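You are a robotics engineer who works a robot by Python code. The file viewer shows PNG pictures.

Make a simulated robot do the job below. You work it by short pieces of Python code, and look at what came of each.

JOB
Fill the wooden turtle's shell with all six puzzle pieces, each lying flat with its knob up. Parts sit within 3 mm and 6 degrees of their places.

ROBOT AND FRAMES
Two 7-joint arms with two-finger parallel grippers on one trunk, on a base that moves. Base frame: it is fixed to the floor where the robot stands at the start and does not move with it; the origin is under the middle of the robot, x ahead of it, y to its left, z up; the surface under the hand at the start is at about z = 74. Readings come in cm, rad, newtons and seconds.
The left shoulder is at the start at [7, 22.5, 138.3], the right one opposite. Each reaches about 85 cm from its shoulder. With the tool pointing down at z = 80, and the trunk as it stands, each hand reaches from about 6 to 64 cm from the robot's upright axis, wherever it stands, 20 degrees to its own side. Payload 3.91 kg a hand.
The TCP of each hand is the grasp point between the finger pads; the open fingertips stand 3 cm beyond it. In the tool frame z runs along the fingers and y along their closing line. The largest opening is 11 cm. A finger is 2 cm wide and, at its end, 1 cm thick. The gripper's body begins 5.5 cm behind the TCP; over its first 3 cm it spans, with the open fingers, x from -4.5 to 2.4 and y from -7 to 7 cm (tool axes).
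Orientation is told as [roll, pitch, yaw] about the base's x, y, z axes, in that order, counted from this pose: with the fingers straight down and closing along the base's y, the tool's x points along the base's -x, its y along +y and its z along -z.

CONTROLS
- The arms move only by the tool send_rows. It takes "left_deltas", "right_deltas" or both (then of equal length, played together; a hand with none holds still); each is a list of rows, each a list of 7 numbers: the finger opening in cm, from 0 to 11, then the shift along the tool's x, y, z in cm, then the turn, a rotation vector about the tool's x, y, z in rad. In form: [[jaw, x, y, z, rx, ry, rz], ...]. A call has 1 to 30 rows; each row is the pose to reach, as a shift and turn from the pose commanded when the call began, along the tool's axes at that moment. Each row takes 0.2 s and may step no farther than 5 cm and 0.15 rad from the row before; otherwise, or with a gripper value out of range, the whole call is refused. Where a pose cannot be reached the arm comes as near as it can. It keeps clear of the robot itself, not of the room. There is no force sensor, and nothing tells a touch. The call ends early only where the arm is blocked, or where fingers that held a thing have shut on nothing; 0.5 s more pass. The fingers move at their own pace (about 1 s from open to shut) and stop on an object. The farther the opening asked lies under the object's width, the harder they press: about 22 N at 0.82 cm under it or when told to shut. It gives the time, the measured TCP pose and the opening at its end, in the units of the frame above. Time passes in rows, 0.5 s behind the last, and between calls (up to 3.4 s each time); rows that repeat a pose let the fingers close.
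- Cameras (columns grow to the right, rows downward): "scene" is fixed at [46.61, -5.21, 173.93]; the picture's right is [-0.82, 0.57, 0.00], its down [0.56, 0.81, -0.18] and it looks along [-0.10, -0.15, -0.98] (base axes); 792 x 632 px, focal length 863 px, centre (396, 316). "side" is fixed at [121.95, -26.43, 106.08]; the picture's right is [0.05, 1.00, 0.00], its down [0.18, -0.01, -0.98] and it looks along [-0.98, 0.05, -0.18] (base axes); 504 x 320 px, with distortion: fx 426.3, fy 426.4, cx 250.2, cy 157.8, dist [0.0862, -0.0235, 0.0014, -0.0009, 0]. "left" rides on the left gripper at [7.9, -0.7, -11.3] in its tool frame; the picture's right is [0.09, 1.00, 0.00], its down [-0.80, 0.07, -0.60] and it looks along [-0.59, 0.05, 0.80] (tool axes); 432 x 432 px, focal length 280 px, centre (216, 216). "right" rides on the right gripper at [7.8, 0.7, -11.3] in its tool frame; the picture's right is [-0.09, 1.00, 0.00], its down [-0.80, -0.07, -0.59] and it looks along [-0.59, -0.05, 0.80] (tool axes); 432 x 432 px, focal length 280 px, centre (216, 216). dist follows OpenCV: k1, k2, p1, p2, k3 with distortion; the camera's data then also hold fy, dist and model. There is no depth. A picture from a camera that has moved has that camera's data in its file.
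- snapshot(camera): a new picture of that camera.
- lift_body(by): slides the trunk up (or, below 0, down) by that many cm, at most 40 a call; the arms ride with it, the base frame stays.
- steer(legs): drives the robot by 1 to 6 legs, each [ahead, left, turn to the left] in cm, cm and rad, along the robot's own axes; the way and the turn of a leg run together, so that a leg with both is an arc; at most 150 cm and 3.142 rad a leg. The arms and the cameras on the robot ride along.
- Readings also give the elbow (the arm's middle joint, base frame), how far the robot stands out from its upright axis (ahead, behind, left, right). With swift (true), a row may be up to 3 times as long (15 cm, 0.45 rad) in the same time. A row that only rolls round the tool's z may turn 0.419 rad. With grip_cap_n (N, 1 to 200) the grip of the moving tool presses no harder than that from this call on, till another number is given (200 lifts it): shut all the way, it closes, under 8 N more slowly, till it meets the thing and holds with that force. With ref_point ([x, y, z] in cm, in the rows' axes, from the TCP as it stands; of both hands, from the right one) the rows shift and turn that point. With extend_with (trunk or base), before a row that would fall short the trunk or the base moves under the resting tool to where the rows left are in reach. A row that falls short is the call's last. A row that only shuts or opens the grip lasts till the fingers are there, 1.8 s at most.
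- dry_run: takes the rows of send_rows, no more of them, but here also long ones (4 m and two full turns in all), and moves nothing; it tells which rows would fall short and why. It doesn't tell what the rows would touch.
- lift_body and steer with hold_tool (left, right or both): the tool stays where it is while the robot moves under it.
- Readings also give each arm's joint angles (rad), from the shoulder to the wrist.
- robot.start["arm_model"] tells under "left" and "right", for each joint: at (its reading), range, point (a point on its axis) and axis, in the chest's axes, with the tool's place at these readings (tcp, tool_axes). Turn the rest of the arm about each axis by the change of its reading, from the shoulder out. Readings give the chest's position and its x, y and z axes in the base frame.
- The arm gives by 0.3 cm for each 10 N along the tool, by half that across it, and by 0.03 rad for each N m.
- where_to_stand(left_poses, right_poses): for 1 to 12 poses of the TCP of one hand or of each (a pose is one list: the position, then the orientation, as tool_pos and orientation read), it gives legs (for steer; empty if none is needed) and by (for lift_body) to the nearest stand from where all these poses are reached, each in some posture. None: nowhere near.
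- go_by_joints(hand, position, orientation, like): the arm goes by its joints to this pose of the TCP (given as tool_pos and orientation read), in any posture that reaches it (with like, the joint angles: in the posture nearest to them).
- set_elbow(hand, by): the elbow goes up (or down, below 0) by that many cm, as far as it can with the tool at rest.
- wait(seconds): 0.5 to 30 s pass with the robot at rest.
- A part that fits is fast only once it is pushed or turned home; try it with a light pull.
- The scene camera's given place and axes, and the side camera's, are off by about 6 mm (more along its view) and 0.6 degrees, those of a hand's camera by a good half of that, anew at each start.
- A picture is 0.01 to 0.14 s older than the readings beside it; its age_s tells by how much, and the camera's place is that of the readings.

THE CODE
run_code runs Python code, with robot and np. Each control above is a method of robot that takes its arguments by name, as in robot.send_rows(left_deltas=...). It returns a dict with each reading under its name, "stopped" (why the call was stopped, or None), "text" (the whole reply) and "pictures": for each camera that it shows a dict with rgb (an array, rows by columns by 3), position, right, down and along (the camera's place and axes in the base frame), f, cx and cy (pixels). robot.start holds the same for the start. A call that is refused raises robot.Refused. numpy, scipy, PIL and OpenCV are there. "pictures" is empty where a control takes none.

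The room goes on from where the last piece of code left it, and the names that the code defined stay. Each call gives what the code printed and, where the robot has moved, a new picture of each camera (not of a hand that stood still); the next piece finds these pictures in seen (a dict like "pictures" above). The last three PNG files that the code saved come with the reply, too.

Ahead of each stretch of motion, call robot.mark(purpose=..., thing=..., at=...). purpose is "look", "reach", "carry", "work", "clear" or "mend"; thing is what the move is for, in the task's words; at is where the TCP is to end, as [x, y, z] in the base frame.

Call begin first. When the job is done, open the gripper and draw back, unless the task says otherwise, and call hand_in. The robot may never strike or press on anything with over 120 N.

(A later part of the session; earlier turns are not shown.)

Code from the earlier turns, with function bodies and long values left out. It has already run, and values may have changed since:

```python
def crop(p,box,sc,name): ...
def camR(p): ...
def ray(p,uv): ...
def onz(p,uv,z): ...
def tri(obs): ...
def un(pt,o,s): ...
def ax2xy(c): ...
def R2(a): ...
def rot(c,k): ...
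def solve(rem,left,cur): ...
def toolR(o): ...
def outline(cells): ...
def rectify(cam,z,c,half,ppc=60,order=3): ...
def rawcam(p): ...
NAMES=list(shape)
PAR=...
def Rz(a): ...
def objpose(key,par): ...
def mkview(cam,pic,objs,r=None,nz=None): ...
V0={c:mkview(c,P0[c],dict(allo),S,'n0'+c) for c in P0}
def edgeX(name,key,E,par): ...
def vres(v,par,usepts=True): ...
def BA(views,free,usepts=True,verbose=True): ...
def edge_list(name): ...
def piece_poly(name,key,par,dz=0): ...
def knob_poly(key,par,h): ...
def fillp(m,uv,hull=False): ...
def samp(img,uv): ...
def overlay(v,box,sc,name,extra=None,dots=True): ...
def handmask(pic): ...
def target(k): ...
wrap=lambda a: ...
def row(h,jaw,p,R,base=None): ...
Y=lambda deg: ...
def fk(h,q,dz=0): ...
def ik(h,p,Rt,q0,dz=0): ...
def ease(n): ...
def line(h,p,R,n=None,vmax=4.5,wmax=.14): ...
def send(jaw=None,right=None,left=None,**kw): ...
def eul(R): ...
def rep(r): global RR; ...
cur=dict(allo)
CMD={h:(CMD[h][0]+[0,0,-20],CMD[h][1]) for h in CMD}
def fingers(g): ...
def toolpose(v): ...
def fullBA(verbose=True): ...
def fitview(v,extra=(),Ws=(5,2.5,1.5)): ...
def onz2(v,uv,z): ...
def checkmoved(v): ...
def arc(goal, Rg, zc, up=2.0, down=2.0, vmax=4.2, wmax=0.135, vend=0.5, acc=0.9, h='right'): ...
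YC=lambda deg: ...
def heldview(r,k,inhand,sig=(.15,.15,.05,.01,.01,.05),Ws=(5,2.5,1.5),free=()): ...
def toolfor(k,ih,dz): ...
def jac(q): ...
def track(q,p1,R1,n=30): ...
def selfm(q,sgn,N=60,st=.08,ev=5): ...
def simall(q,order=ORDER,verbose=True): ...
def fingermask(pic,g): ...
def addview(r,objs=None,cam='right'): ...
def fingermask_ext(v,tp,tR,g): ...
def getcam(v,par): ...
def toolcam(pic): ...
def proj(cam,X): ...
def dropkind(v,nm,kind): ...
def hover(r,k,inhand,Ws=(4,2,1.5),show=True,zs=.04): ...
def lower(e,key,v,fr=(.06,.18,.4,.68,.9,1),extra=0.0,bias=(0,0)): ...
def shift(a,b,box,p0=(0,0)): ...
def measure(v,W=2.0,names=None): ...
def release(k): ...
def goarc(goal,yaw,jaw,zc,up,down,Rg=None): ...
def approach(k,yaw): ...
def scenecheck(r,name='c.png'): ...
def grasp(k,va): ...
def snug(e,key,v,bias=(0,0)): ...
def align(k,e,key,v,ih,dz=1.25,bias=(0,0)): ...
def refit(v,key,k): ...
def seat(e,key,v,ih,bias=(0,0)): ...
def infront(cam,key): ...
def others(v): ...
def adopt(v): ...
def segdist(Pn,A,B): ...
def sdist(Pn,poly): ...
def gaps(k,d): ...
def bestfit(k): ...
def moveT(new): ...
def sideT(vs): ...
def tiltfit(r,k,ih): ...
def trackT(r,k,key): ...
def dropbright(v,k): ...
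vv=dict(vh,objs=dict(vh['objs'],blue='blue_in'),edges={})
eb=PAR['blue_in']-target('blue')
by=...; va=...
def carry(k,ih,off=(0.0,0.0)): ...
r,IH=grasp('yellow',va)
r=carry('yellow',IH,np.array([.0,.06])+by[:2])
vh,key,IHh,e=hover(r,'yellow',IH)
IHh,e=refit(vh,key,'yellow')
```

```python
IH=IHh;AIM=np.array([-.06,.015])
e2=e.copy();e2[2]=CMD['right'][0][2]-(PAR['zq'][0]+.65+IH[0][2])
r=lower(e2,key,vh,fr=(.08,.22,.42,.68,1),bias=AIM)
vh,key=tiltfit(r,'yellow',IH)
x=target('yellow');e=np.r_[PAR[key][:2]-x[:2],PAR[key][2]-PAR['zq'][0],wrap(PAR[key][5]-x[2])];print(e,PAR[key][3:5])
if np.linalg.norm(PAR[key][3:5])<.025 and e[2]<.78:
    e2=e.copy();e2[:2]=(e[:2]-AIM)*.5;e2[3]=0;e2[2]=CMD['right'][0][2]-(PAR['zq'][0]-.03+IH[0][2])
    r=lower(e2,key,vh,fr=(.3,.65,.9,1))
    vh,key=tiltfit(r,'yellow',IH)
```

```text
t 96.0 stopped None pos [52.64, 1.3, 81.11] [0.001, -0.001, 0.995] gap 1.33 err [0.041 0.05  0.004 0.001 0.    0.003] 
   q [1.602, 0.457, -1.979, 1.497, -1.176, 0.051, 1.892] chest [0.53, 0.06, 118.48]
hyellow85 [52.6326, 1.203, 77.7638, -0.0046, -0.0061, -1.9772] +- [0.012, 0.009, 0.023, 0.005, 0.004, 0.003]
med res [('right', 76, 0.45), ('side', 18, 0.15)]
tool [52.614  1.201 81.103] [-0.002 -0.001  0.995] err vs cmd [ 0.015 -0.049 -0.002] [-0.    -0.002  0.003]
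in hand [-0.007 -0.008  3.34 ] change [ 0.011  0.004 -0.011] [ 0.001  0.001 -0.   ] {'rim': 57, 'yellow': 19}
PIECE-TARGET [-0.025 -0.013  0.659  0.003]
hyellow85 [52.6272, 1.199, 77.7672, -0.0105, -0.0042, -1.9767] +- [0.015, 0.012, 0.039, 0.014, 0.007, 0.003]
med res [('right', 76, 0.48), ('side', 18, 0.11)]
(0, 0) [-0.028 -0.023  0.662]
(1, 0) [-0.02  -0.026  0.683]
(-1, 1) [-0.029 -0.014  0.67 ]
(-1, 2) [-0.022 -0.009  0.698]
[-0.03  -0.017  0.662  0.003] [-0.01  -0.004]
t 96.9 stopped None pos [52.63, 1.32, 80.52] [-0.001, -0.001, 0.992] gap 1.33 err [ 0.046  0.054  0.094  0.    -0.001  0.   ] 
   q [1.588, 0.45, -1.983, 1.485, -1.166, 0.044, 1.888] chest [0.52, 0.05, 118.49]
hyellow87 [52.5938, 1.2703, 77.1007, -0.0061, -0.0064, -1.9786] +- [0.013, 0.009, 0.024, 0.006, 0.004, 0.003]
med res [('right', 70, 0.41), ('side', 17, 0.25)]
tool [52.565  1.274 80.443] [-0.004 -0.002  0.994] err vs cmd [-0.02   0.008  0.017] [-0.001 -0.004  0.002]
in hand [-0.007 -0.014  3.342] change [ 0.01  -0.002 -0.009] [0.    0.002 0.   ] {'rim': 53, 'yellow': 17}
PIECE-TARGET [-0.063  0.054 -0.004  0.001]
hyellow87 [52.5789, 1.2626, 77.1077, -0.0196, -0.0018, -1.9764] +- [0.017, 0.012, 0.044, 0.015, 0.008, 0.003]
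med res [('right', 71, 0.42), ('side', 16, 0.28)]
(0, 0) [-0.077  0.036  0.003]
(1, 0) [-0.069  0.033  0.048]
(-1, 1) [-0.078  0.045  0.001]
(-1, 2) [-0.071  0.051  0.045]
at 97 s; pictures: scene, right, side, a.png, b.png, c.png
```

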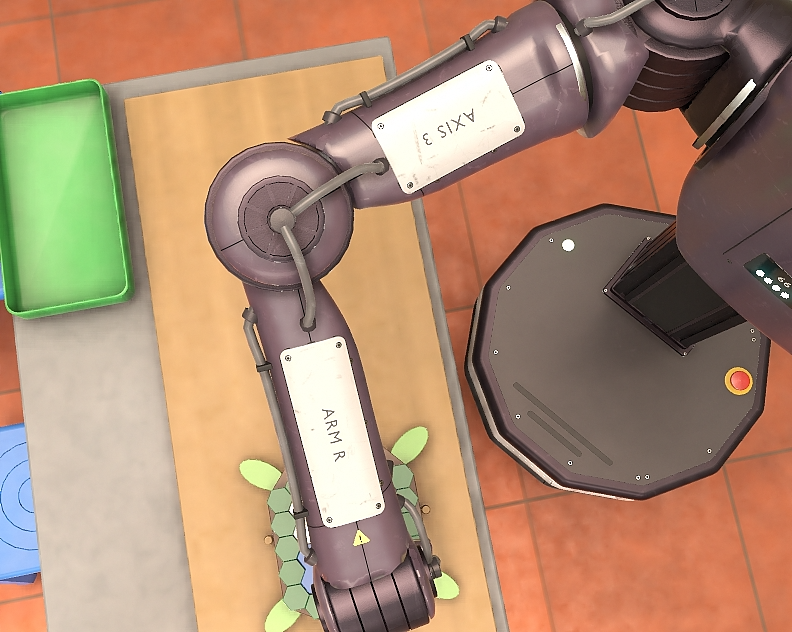

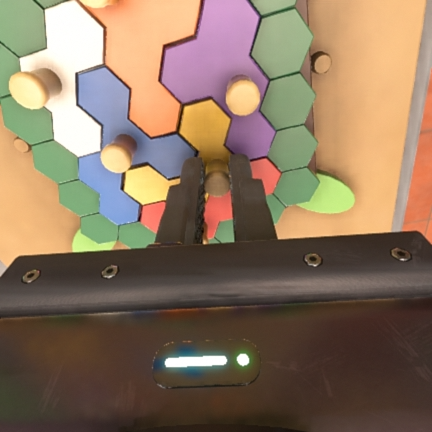

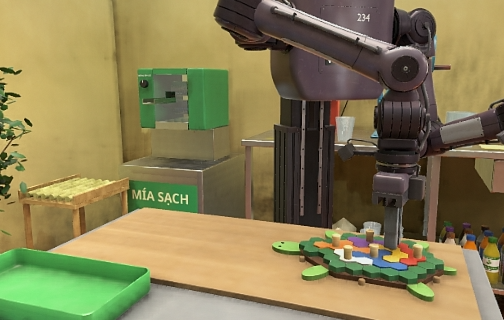

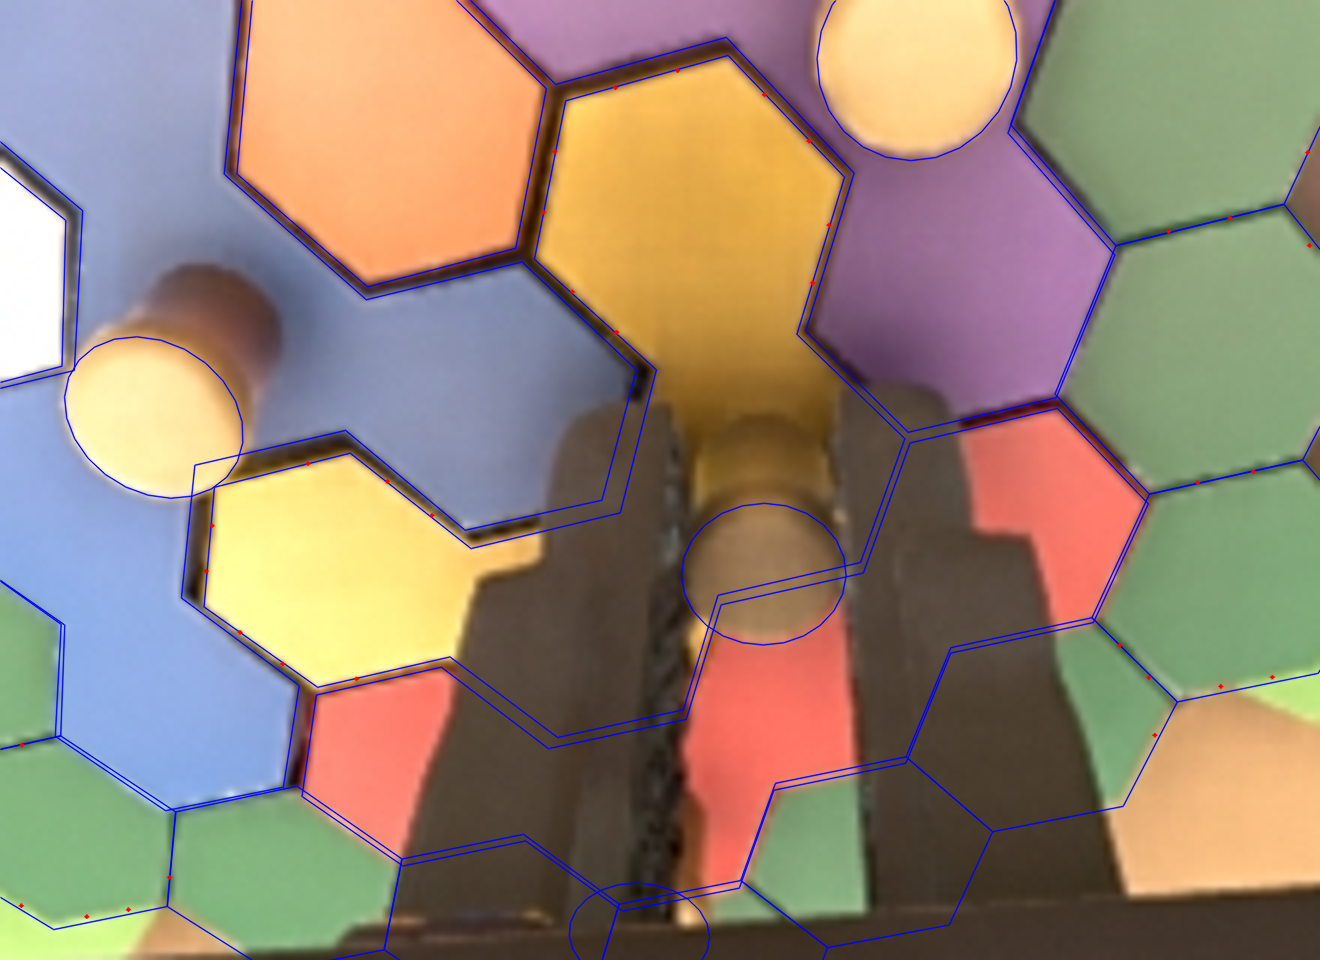

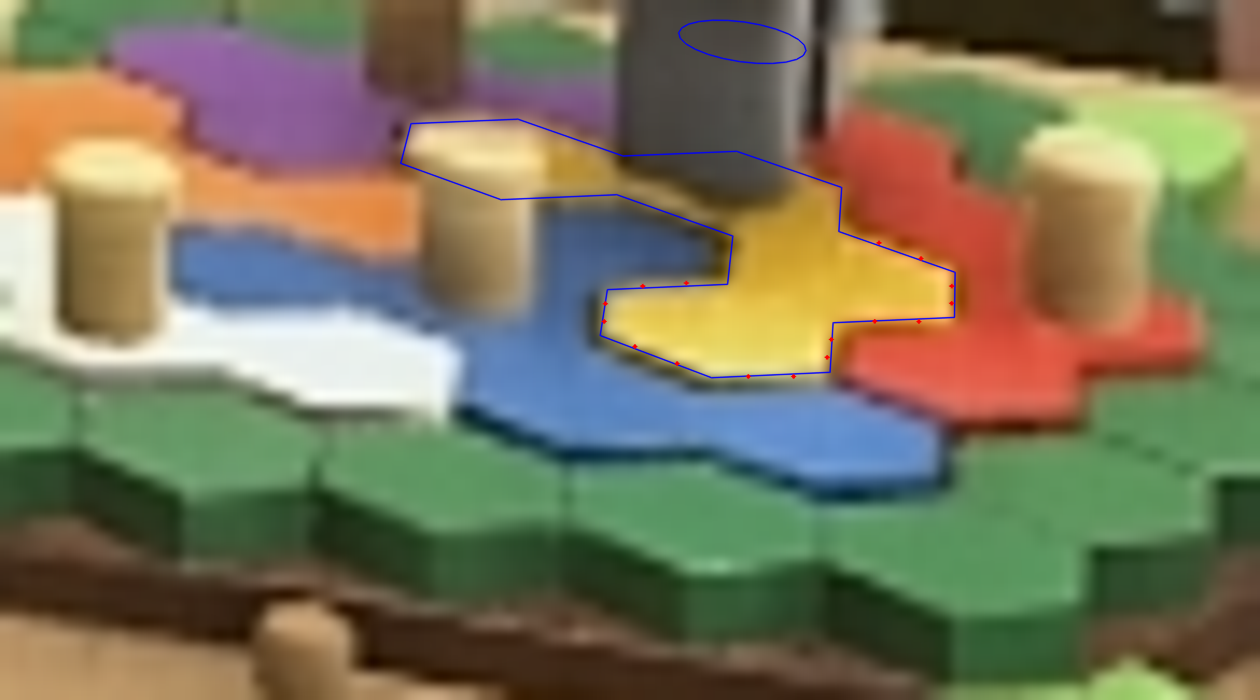

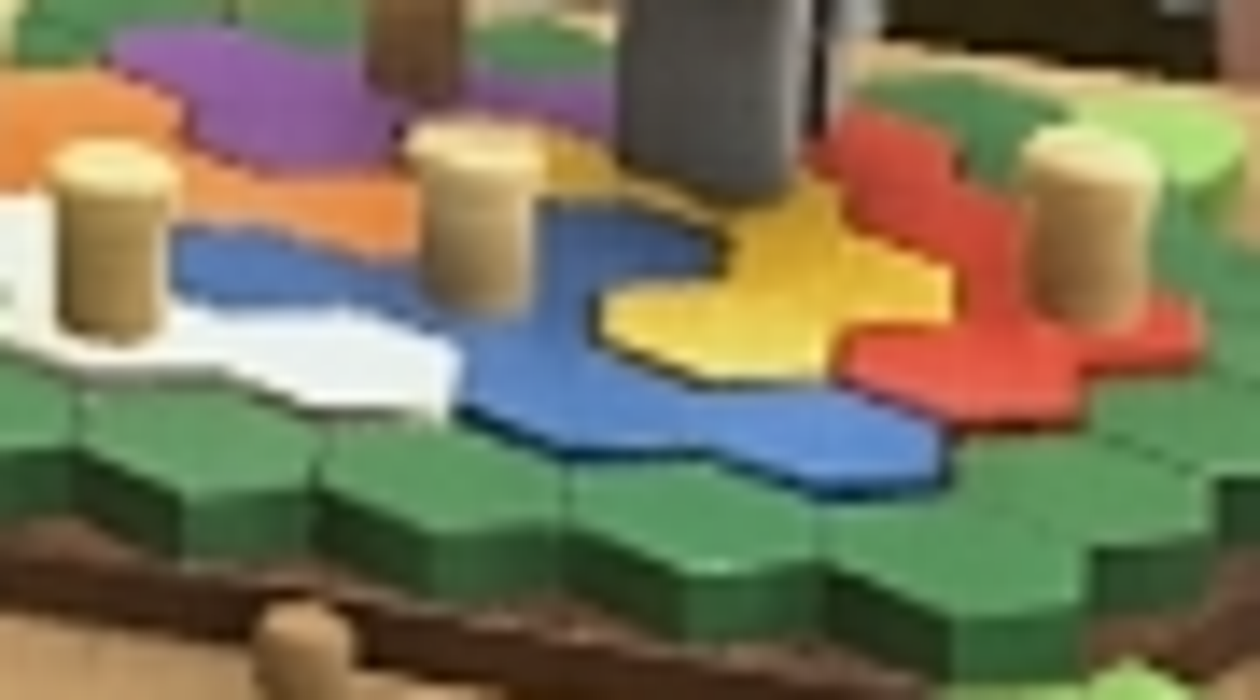

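```python
v=release('yellow')
goal=np.array([44,-25,91.])
robot.mark(purpose='clear',thing='wooden turtle',at=goal.tolist())
path=arc(goal,Y(45),91,up=3.2,down=0)
print(robot.dry_run(right_deltas=[row('right',3.2,p,R) for p,R in path])['text'])
r=send([3.2 if p[2]<86 else 8 for p,R in path],right=path)
vsc=scenecheck(r,'a.png');adopt(vsc)
vsf=addview(r,cam='side')
for k in NAMES:
    kk='f'+k;x=PAR[k+'_in'];PAR[kk]=np.r_[x[:2],PAR['zq'][0],0,0,x[2]]
    measure(vsf,1.5,[k])
    a=dict(vsc,objs={k:kk},edges={k:vsc['edges'][k]});b=dict(vsf,objs={k:kk},edges={k:vsf['edges'][k]})
    BA([a,b],[kk],usepts=False,verbose=False);y=PAR[kk];t=target(k)
    print(k,'off mm %.1f'%(10*np.linalg.norm(y[:2]-t[:2])),'height mm %.1f'%(10*(y[2]-PAR['zq'][0])),'tilt deg %.1f'%np.degrees(np.linalg.norm(y[3:5])),'turn deg %.1f'%np.degrees(wrap(y[5]-t[2])))
print('tray shift px',shift(V0['scene']['img'],vsc['img'],(70,70,120,120)))
crop(vsc['pic'],(230,365,470,632),4,'a.png');crop(vsf['pic'],(265,215,465,305),7,'b.png')
```

```text
t 97.8 stopped None pos [52.59, 1.4, 80.43] [-0.001, 0.001, 0.992] gap 3.24 err [ 0.006  0.134  0.004 -0.001 -0.     0.   ] 
   q [1.587, 0.447, -1.983, 1.48, -1.166, 0.045, 1.887] chest [0.52, 0.06, 118.48]
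released: off target [0.004 0.085 0.   ]
every row is in reach
t 101.2 stopped None pos [44.2, -25.1, 91.1] [-0.003, 0.003, 0.788] gap 7.99 err [ 0.2   -0.1    0.1   -0.004 -0.     0.003] 
   q [2.136, 1.443, -2.208, 2.154, -1.471, 0.01, 1.742] chest [0.38, 0.04, 118.66]
scene: turtle moved [-0.     0.001 -0.   ]
   white [-0.031 -0.021  0.004]
   purple [-0.021  0.018  0.002]
   red [-0.033 -0.006 -0.005]
   orange [-0.048 -0.021  0.001]
   blue [-0.054 -0.017 -0.011]
   yellow [ 0.005  0.084 -0.   ]
white off mm 0.4 height mm 0.1 tilt deg 0.6 turn deg 0.2
purple off mm 0.4 height mm -0.1 tilt deg 0.8 turn deg 0.2
red off mm 0.4 height mm -0.2 tilt deg 1.5 turn deg -0.3
orange off mm 0.6 height mm -0.1 tilt deg 0.4 turn deg 0.1
blue off mm 0.6 height mm -0.0 tilt deg 0.2 turn deg -0.7
yellow off mm 0.8 height mm -0.2 tilt deg 1.4 turn deg 0.1
tray shift px [0.033 0.007]
at 101 s; pictures: scene, right, side, a.png, b.png
```

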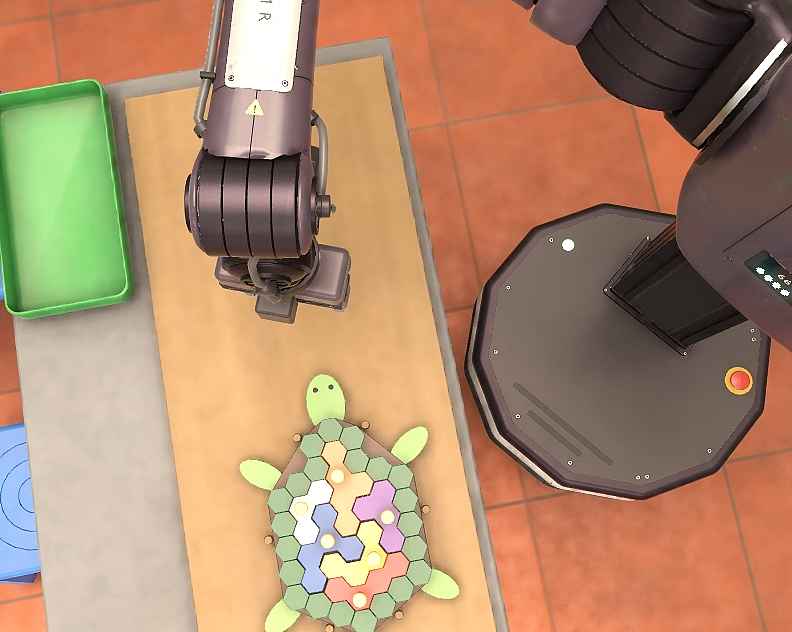

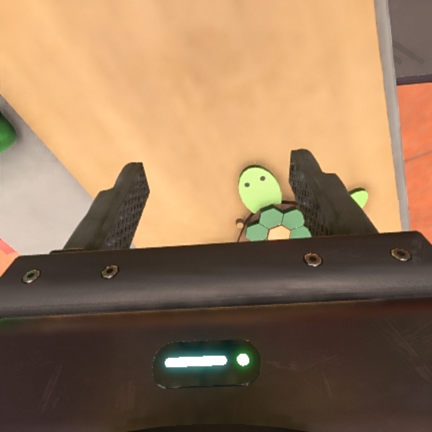

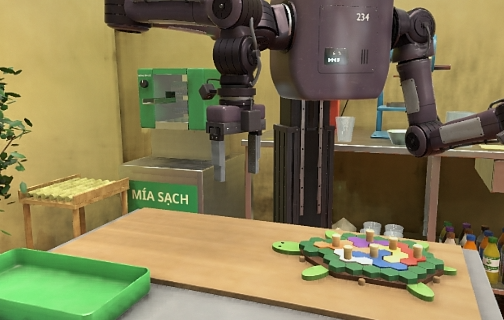

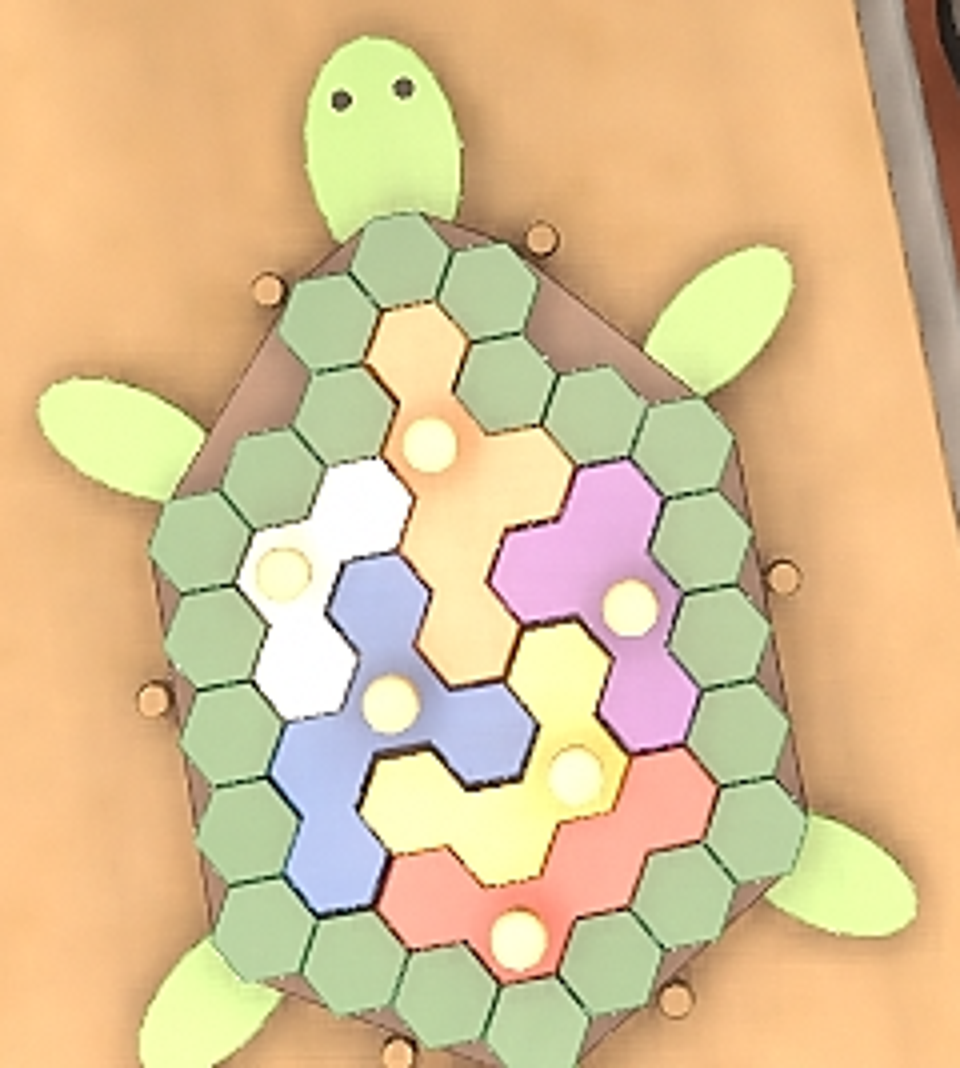

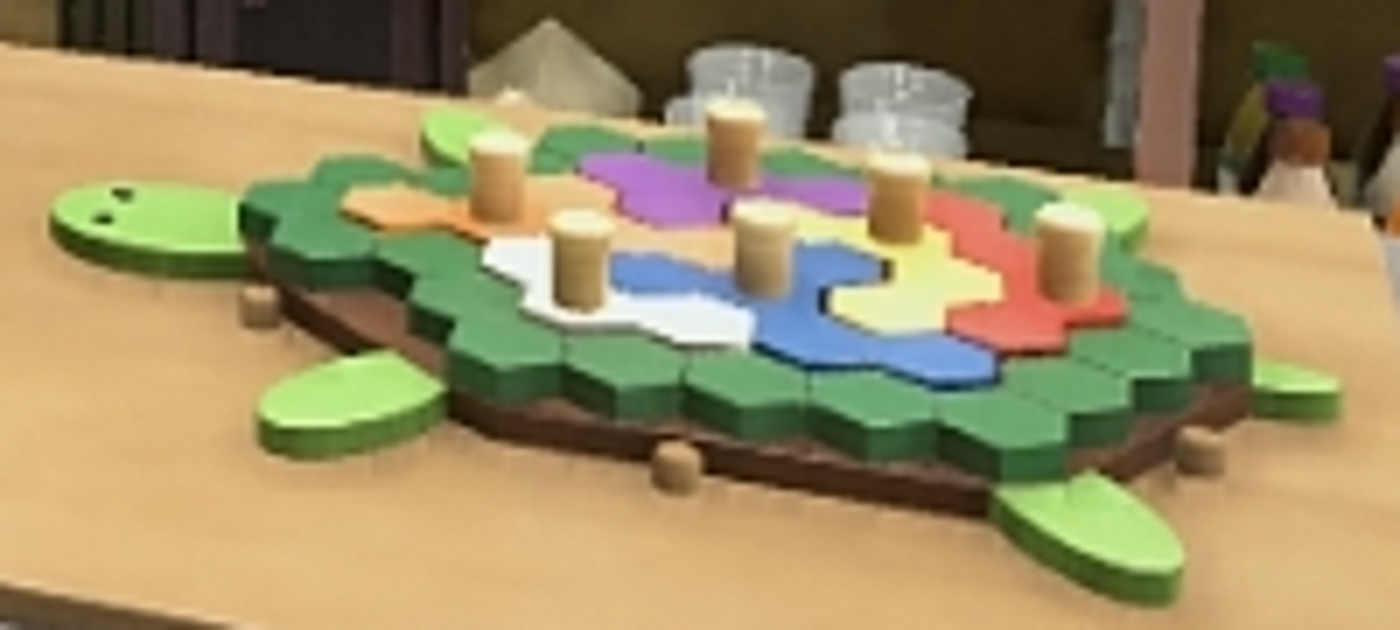

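Request:
hand_in()

```text
Handed in.
```

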